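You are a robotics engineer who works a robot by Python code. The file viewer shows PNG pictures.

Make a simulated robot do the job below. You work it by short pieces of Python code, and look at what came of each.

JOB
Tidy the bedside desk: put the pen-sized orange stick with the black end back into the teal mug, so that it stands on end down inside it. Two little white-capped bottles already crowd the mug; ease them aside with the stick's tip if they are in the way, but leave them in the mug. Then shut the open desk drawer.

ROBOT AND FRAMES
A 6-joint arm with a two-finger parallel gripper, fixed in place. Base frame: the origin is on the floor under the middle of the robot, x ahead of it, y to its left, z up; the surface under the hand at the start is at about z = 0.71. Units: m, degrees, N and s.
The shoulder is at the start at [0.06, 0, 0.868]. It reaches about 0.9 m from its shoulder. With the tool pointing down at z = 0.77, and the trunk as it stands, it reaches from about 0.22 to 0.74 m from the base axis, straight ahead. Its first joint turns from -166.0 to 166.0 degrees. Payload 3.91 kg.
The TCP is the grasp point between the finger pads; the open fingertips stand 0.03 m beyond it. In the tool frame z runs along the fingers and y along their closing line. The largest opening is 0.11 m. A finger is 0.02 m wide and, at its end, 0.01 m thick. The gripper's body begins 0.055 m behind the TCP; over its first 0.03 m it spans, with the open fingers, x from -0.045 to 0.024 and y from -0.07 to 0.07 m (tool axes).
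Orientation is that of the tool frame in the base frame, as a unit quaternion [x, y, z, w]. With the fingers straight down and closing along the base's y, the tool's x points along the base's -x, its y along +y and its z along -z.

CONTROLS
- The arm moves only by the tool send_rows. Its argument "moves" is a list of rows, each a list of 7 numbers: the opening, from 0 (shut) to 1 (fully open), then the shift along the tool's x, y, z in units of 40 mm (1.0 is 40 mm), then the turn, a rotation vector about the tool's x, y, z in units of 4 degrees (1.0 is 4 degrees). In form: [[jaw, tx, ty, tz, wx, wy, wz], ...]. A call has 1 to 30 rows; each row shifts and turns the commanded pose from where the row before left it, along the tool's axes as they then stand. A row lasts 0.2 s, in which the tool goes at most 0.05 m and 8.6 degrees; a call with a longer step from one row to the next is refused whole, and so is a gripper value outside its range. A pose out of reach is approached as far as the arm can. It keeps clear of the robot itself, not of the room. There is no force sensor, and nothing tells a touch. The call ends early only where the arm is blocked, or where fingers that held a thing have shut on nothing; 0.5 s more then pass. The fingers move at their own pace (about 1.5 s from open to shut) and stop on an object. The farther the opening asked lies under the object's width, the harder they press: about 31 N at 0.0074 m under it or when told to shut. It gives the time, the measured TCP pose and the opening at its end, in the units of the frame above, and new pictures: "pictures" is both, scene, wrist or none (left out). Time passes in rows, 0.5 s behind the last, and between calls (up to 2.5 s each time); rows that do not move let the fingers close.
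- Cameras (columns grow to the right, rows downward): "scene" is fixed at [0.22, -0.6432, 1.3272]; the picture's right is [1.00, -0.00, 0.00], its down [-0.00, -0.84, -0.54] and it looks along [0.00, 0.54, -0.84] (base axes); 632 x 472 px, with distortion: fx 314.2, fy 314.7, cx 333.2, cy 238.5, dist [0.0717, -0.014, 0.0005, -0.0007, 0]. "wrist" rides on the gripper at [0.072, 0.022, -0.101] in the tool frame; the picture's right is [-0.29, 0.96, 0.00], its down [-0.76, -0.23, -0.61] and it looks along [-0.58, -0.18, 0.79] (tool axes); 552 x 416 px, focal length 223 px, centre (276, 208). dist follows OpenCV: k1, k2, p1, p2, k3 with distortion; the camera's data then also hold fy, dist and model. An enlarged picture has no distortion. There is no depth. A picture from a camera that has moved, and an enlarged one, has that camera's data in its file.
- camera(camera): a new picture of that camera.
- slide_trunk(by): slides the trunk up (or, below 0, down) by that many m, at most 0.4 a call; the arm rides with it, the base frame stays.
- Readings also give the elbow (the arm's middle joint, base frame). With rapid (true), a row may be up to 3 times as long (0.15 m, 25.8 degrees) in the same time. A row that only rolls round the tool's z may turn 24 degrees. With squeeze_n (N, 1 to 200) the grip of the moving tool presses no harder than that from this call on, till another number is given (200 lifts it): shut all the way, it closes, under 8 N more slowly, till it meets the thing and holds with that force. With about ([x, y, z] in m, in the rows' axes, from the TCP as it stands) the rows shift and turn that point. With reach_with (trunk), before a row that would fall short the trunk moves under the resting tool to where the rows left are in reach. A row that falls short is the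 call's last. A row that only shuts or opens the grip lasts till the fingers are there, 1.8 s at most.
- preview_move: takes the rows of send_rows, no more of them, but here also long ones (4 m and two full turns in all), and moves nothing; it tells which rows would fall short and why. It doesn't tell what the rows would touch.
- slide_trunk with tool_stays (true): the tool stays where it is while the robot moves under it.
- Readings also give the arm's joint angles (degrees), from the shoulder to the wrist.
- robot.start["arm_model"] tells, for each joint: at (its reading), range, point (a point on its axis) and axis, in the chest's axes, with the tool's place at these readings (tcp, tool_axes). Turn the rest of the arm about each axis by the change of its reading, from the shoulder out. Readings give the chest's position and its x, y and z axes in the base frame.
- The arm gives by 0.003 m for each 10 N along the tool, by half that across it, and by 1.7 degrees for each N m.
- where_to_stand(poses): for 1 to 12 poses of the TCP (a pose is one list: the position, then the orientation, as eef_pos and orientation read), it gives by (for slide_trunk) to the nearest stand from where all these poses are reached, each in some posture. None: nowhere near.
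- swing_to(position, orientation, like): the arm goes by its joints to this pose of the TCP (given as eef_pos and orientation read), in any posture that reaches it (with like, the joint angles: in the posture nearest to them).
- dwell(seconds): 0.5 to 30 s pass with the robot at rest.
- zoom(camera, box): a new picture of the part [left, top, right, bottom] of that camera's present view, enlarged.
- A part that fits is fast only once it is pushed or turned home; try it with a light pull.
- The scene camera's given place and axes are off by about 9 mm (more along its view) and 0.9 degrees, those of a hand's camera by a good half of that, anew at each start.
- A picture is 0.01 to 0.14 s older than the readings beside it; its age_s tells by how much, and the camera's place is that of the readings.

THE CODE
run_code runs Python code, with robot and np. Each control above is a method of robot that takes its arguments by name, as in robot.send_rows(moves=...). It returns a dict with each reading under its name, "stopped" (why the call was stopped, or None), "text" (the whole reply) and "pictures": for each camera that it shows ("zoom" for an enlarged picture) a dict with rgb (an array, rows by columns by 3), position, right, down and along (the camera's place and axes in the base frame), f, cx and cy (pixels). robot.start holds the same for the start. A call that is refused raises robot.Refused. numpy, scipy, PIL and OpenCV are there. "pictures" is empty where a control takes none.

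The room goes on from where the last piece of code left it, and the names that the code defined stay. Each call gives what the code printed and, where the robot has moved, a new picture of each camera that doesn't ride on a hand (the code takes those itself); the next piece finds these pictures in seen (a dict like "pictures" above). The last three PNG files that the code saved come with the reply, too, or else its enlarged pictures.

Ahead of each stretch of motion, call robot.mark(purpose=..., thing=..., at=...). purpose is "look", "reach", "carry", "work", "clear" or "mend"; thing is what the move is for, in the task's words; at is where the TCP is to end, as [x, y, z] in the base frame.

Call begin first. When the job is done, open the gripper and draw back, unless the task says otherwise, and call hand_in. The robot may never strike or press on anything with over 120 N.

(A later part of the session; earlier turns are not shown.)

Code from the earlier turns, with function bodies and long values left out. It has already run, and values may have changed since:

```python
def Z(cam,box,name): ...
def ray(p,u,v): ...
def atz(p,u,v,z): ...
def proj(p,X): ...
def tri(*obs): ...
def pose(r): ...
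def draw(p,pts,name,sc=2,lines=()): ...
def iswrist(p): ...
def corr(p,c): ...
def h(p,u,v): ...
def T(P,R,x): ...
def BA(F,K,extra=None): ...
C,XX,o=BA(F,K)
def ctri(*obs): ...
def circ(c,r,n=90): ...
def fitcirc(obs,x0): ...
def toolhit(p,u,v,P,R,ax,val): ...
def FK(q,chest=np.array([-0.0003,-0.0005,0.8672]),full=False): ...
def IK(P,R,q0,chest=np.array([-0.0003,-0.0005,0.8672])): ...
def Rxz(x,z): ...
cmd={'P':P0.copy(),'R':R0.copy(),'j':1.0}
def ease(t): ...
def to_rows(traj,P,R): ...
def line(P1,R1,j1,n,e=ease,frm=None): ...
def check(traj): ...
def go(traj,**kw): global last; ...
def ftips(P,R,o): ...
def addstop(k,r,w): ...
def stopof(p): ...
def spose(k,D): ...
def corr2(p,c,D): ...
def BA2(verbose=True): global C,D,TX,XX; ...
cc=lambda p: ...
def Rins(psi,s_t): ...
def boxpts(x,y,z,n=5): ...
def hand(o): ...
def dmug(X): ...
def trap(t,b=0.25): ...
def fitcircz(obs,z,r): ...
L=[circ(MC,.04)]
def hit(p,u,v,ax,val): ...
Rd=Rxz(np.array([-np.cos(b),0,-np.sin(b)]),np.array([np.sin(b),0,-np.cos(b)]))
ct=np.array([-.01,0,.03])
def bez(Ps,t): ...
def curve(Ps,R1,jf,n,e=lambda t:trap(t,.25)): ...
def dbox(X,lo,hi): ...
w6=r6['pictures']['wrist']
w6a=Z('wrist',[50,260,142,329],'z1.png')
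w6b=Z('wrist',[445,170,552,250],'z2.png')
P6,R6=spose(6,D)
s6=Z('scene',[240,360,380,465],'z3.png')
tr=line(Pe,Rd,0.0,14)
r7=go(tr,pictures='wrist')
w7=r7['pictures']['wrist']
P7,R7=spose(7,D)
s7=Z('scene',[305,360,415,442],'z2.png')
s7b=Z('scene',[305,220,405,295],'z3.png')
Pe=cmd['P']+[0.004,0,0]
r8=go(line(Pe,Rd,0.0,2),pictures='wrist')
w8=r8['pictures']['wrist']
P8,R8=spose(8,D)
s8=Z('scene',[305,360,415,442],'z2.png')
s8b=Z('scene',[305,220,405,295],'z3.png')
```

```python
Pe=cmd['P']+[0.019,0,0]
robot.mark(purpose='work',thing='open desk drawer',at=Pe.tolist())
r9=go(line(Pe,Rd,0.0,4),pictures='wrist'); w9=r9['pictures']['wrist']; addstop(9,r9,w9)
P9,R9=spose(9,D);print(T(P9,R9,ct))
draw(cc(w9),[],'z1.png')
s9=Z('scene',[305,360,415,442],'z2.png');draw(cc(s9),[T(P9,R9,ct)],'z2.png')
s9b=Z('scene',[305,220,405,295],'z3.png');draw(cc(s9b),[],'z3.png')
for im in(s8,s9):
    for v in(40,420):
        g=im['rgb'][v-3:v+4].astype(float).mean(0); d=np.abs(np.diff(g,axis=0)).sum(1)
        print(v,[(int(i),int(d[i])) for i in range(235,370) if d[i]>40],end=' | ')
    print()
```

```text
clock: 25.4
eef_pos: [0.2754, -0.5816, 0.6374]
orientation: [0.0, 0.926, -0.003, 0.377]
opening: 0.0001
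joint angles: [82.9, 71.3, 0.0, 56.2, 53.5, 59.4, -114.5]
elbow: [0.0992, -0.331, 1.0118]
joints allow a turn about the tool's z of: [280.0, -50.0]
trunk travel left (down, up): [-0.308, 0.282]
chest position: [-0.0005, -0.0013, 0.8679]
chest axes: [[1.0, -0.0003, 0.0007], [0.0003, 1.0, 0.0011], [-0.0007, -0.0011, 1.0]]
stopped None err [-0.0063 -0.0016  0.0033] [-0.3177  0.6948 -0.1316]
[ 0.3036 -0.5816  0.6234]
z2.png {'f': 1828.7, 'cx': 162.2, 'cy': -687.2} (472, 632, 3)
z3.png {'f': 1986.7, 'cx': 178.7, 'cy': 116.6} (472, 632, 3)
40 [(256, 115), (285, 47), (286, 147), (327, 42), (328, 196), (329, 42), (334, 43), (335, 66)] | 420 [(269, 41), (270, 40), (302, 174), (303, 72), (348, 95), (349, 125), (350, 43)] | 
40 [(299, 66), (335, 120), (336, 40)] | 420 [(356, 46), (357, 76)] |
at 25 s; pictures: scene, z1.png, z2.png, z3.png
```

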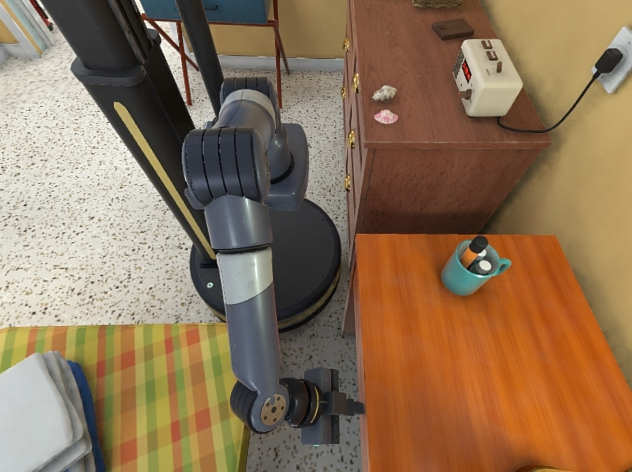

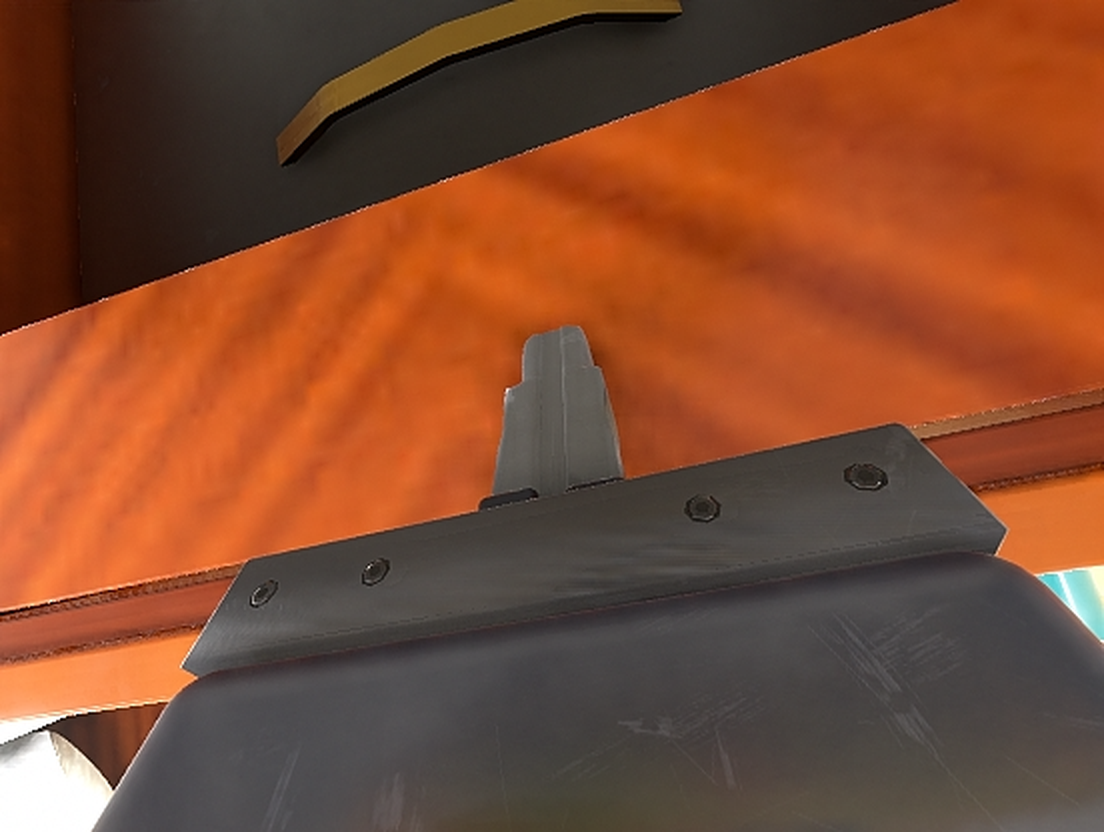

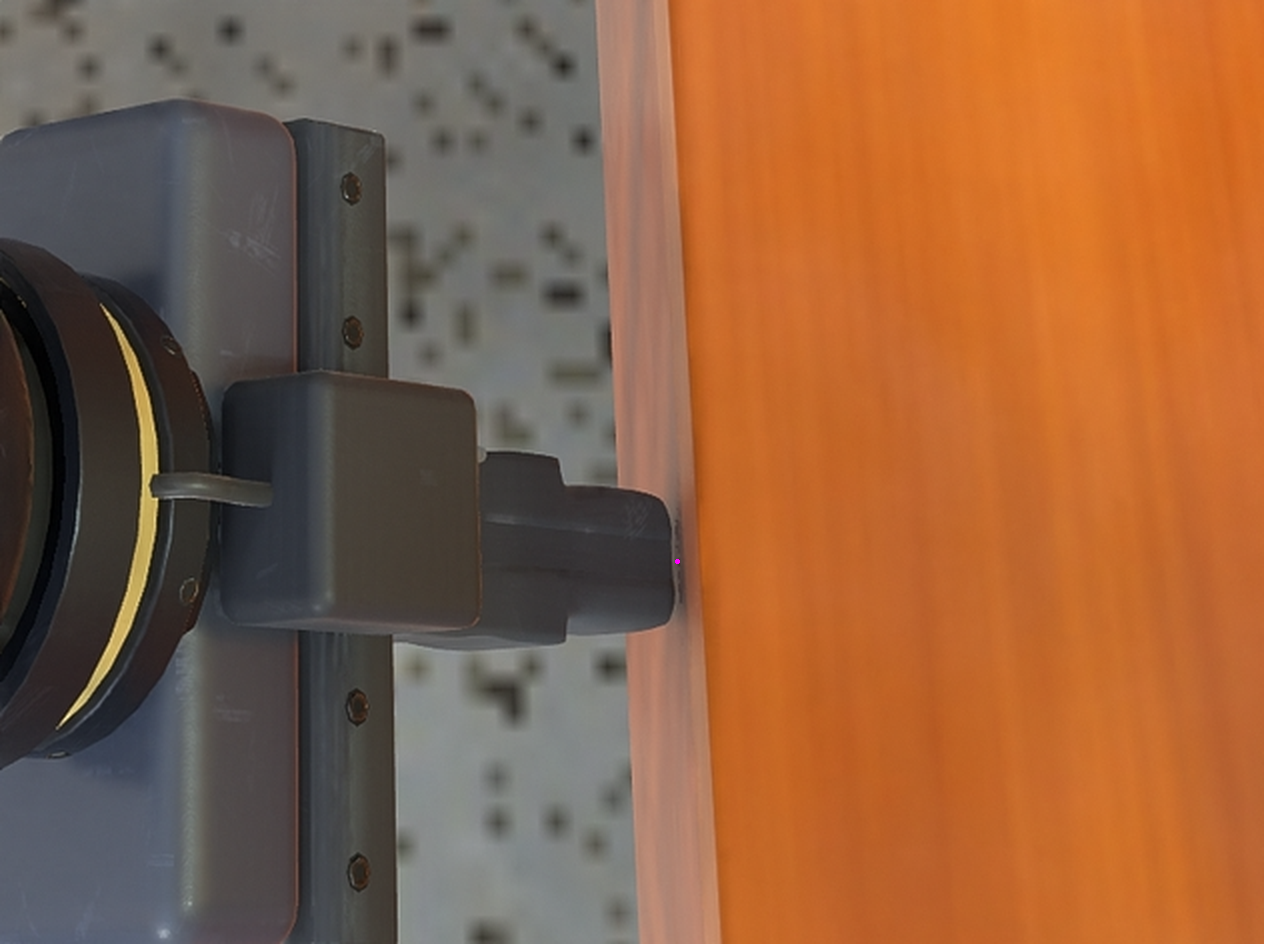

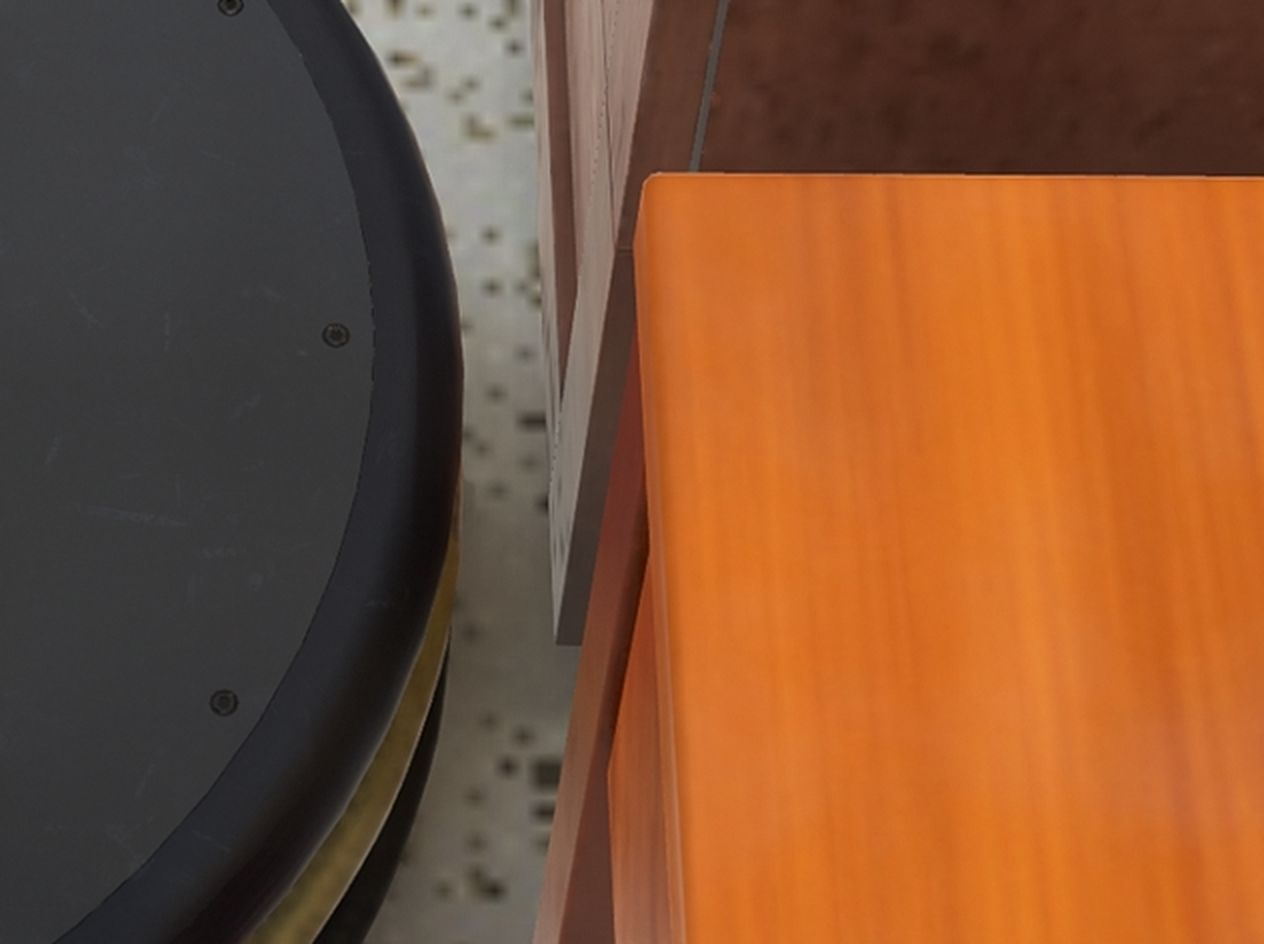

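```python
Pe=cmd['P']+[0.004,0,0]
robot.mark(purpose='work',thing='open desk drawer',at=Pe.tolist())
r10=go(line(Pe,Rd,0.0,2))
s10=Z('scene',[305,360,415,442],'z2.png')
s10b=Z('scene',[305,220,405,295],'z3.png');draw(cc(s10b),[],'z3.png')
for im in(s7,s8,s9,s10):
    es=[]
    for v in list(range(10,200,6))+list(range(340,465,6)):
        g=im['rgb'][v].astype(float); m=g[:,0]-g[:,2]; u=235+np.argmax(m[235:340]>30); es.append(hit(im,u,v,2,.53)[0])
    print('front x',np.median(es).round(4))
```

```text
clock: 25.9
eef_pos: [0.2754, -0.5816, 0.6375]
orientation: [-0.001, 0.927, -0.002, 0.375]
opening: 0.0001
joint angles: [82.8, 71.2, 0.0, 56.2, 53.3, 59.3, -114.3]
elbow: [0.1017, -0.3308, 1.0145]
joints allow a turn about the tool's z of: [280.0, -50.0]
trunk travel left (down, up): [-0.308, 0.282]
chest position: [-0.0014, -0.0021, 0.8674]
chest axes: [[1.0, -0.0006, 0.0012], [0.0006, 1.0, 0.001], [-0.0012, -0.001, 1.0]]
stopped None err [-0.0103 -0.0016  0.0034] [-0.2556  0.9503  0.0182]
z2.png {'f': 1828.7, 'cx': 162.2, 'cy': -687.2} (472, 632, 3)
z3.png {'f': 1986.7, 'cx': 178.7, 'cy': 116.6} (472, 632, 3)
front x 0.2831
front x 0.2862
front x 0.3035
front x 0.3036
at 26 s; pictures: scene, z2.png, z3.png
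```

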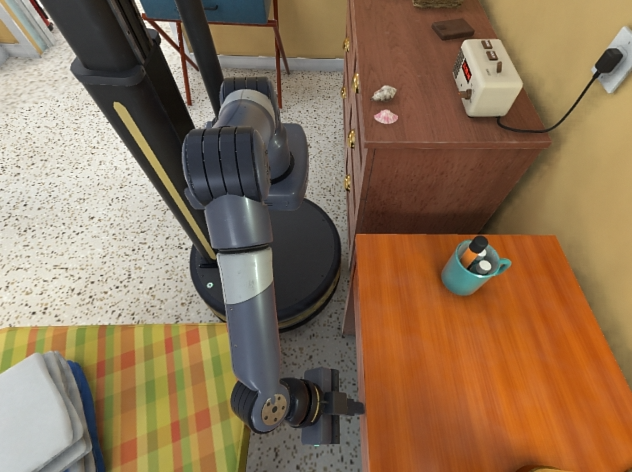

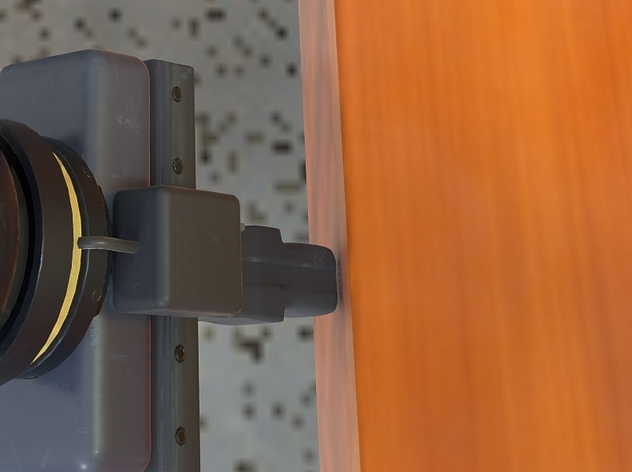

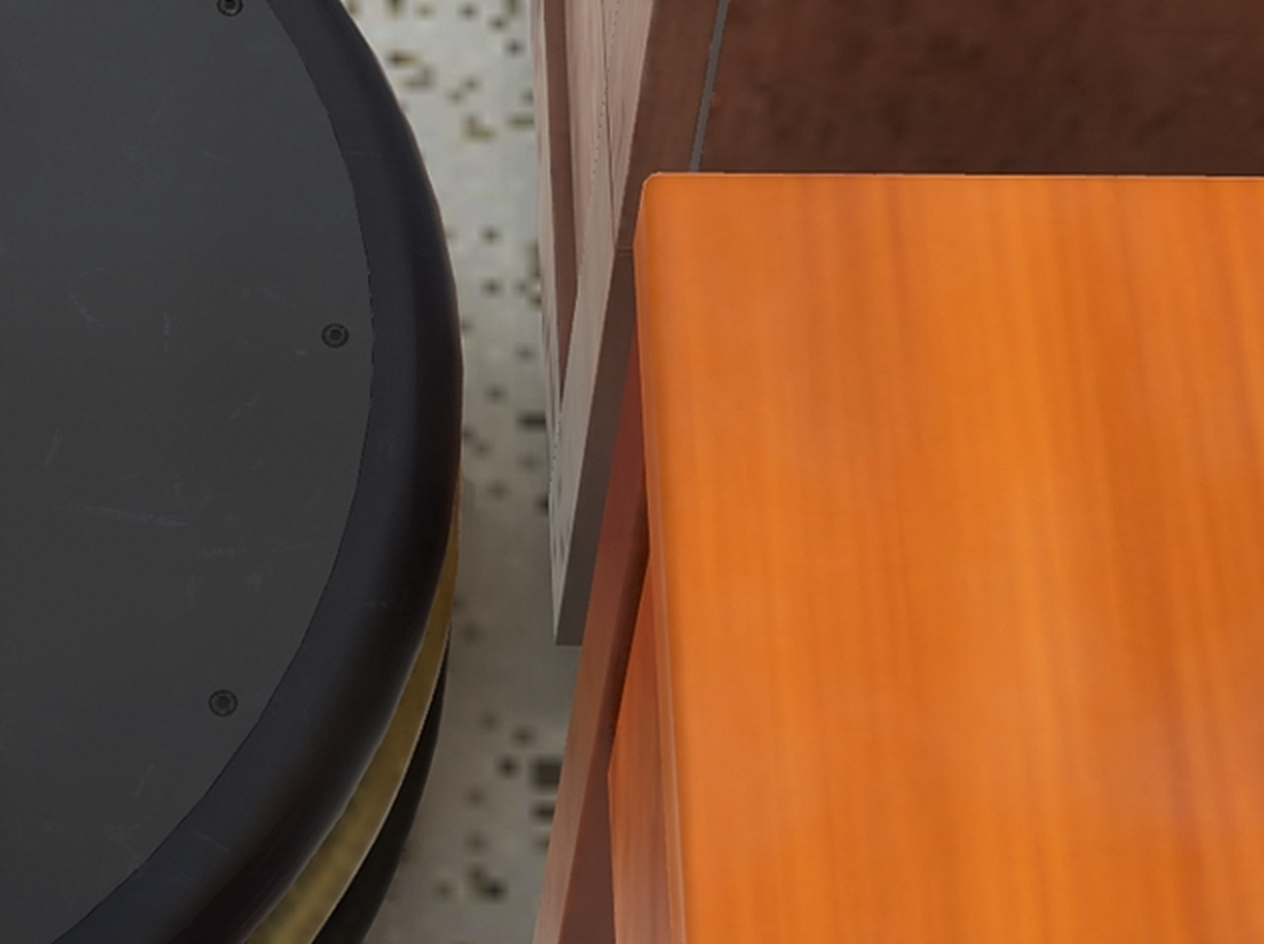

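```python
Pf=np.array([0.16,-0.555,0.76])
tr=curve([cmd['P'],cmd['P']+[-0.085,0,0],Pf],Rd,lambda t:float(np.clip((t-.2)/.75,0,1)),11); check(tr)
robot.mark(purpose='clear',thing='open desk drawer',at=Pf.tolist())
r11=go(tr,pictures='wrist'); draw(r11['pictures']['wrist'],[],'z1.png')
s11=Z('scene',[305,360,415,442],'z2.png')
es=[]
for v in list(range(10,200,6))+list(range(340,465,6)):
    g=s11['rgb'][v].astype(float); m=g[:,0]-g[:,2]; u=235+np.argmax(m[235:340]>30); es.append(hit(s11,u,v,2,.53)[0])
print('front x',np.median(es).round(4))
s11b=Z('scene',[420,215,530,300],'z3.png');draw(cc(s11b),[XX['capB']],'z3.png',lines=L)
```

```text
max step 0.023405037289436277 3.531125038440125e-31
every row is in reach
clock: 28.5
eef_pos: [0.1601, -0.5558, 0.7627]
orientation: [0.0, 0.924, -0.002, 0.382]
opening: 0.1097
joint angles: [94.7, 54.6, 0.0, 65.5, 47.7, 71.9, -115.3]
elbow: [0.0356, -0.2813, 1.1023]
joints allow a turn about the tool's z of: [280.0, -50.0]
trunk travel left (down, up): [-0.308, 0.282]
chest position: [-0.0, -0.0022, 0.8675]
chest axes: [[1.0, 0.0, 0.0003], [0.0, 1.0, 0.001], [-0.0003, -0.001, 1.0]]
stopped None err [ 0.0001 -0.0008  0.0027] [-0.2118  0.0776 -0.0877]
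z2.png {'f': 1828.7, 'cx': 162.2, 'cy': -687.2} (472, 632, 3)
front x 0.3037
z3.png {'f': 1762.4, 'cx': -464.6, 'cy': 130.8} (472, 632, 3)
at 29 s; pictures: scene, z1.png, z2.png, z3.png
```

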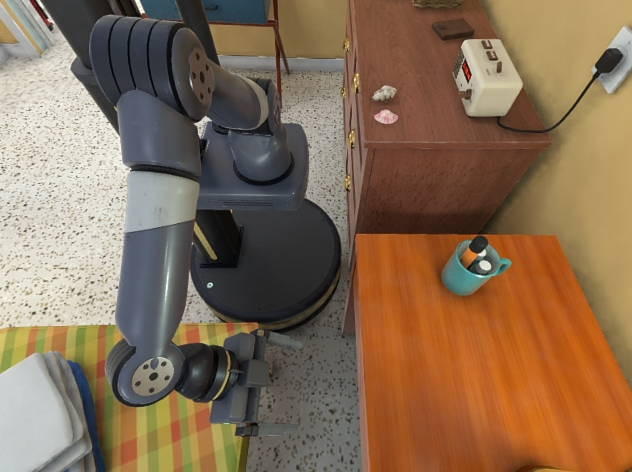

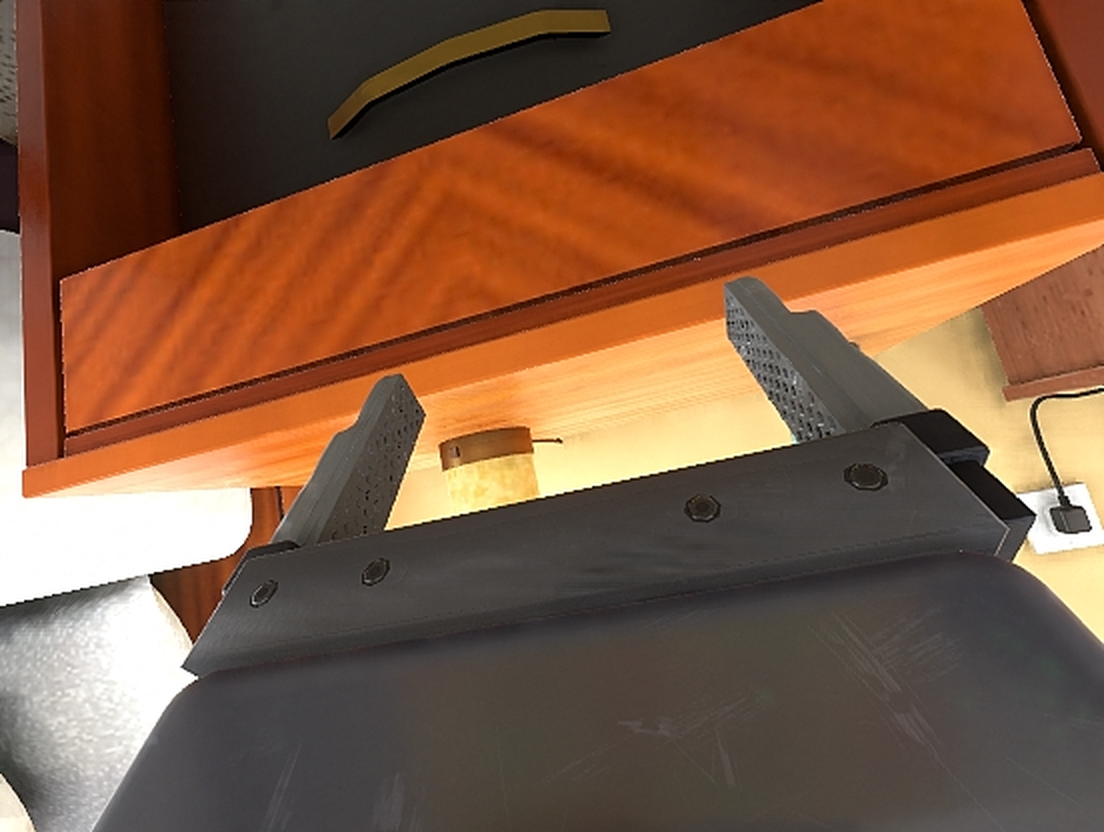

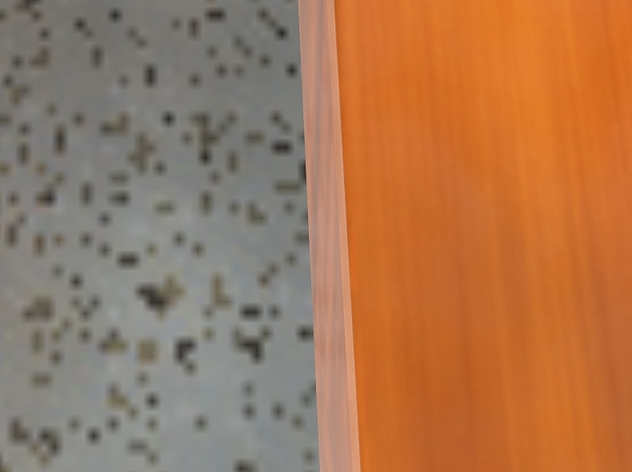

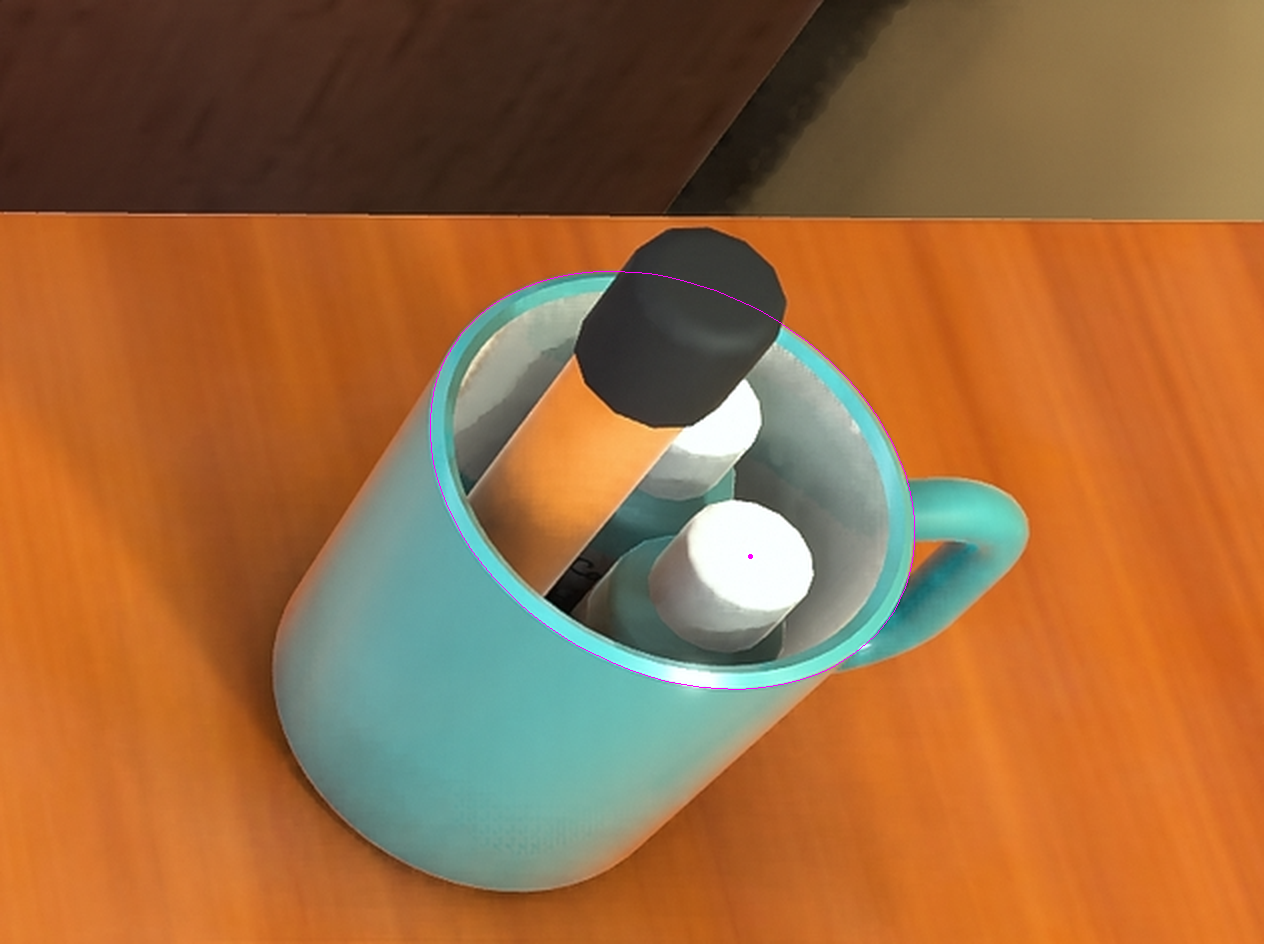

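Request:
hand_in()

```text
Handed in.
```

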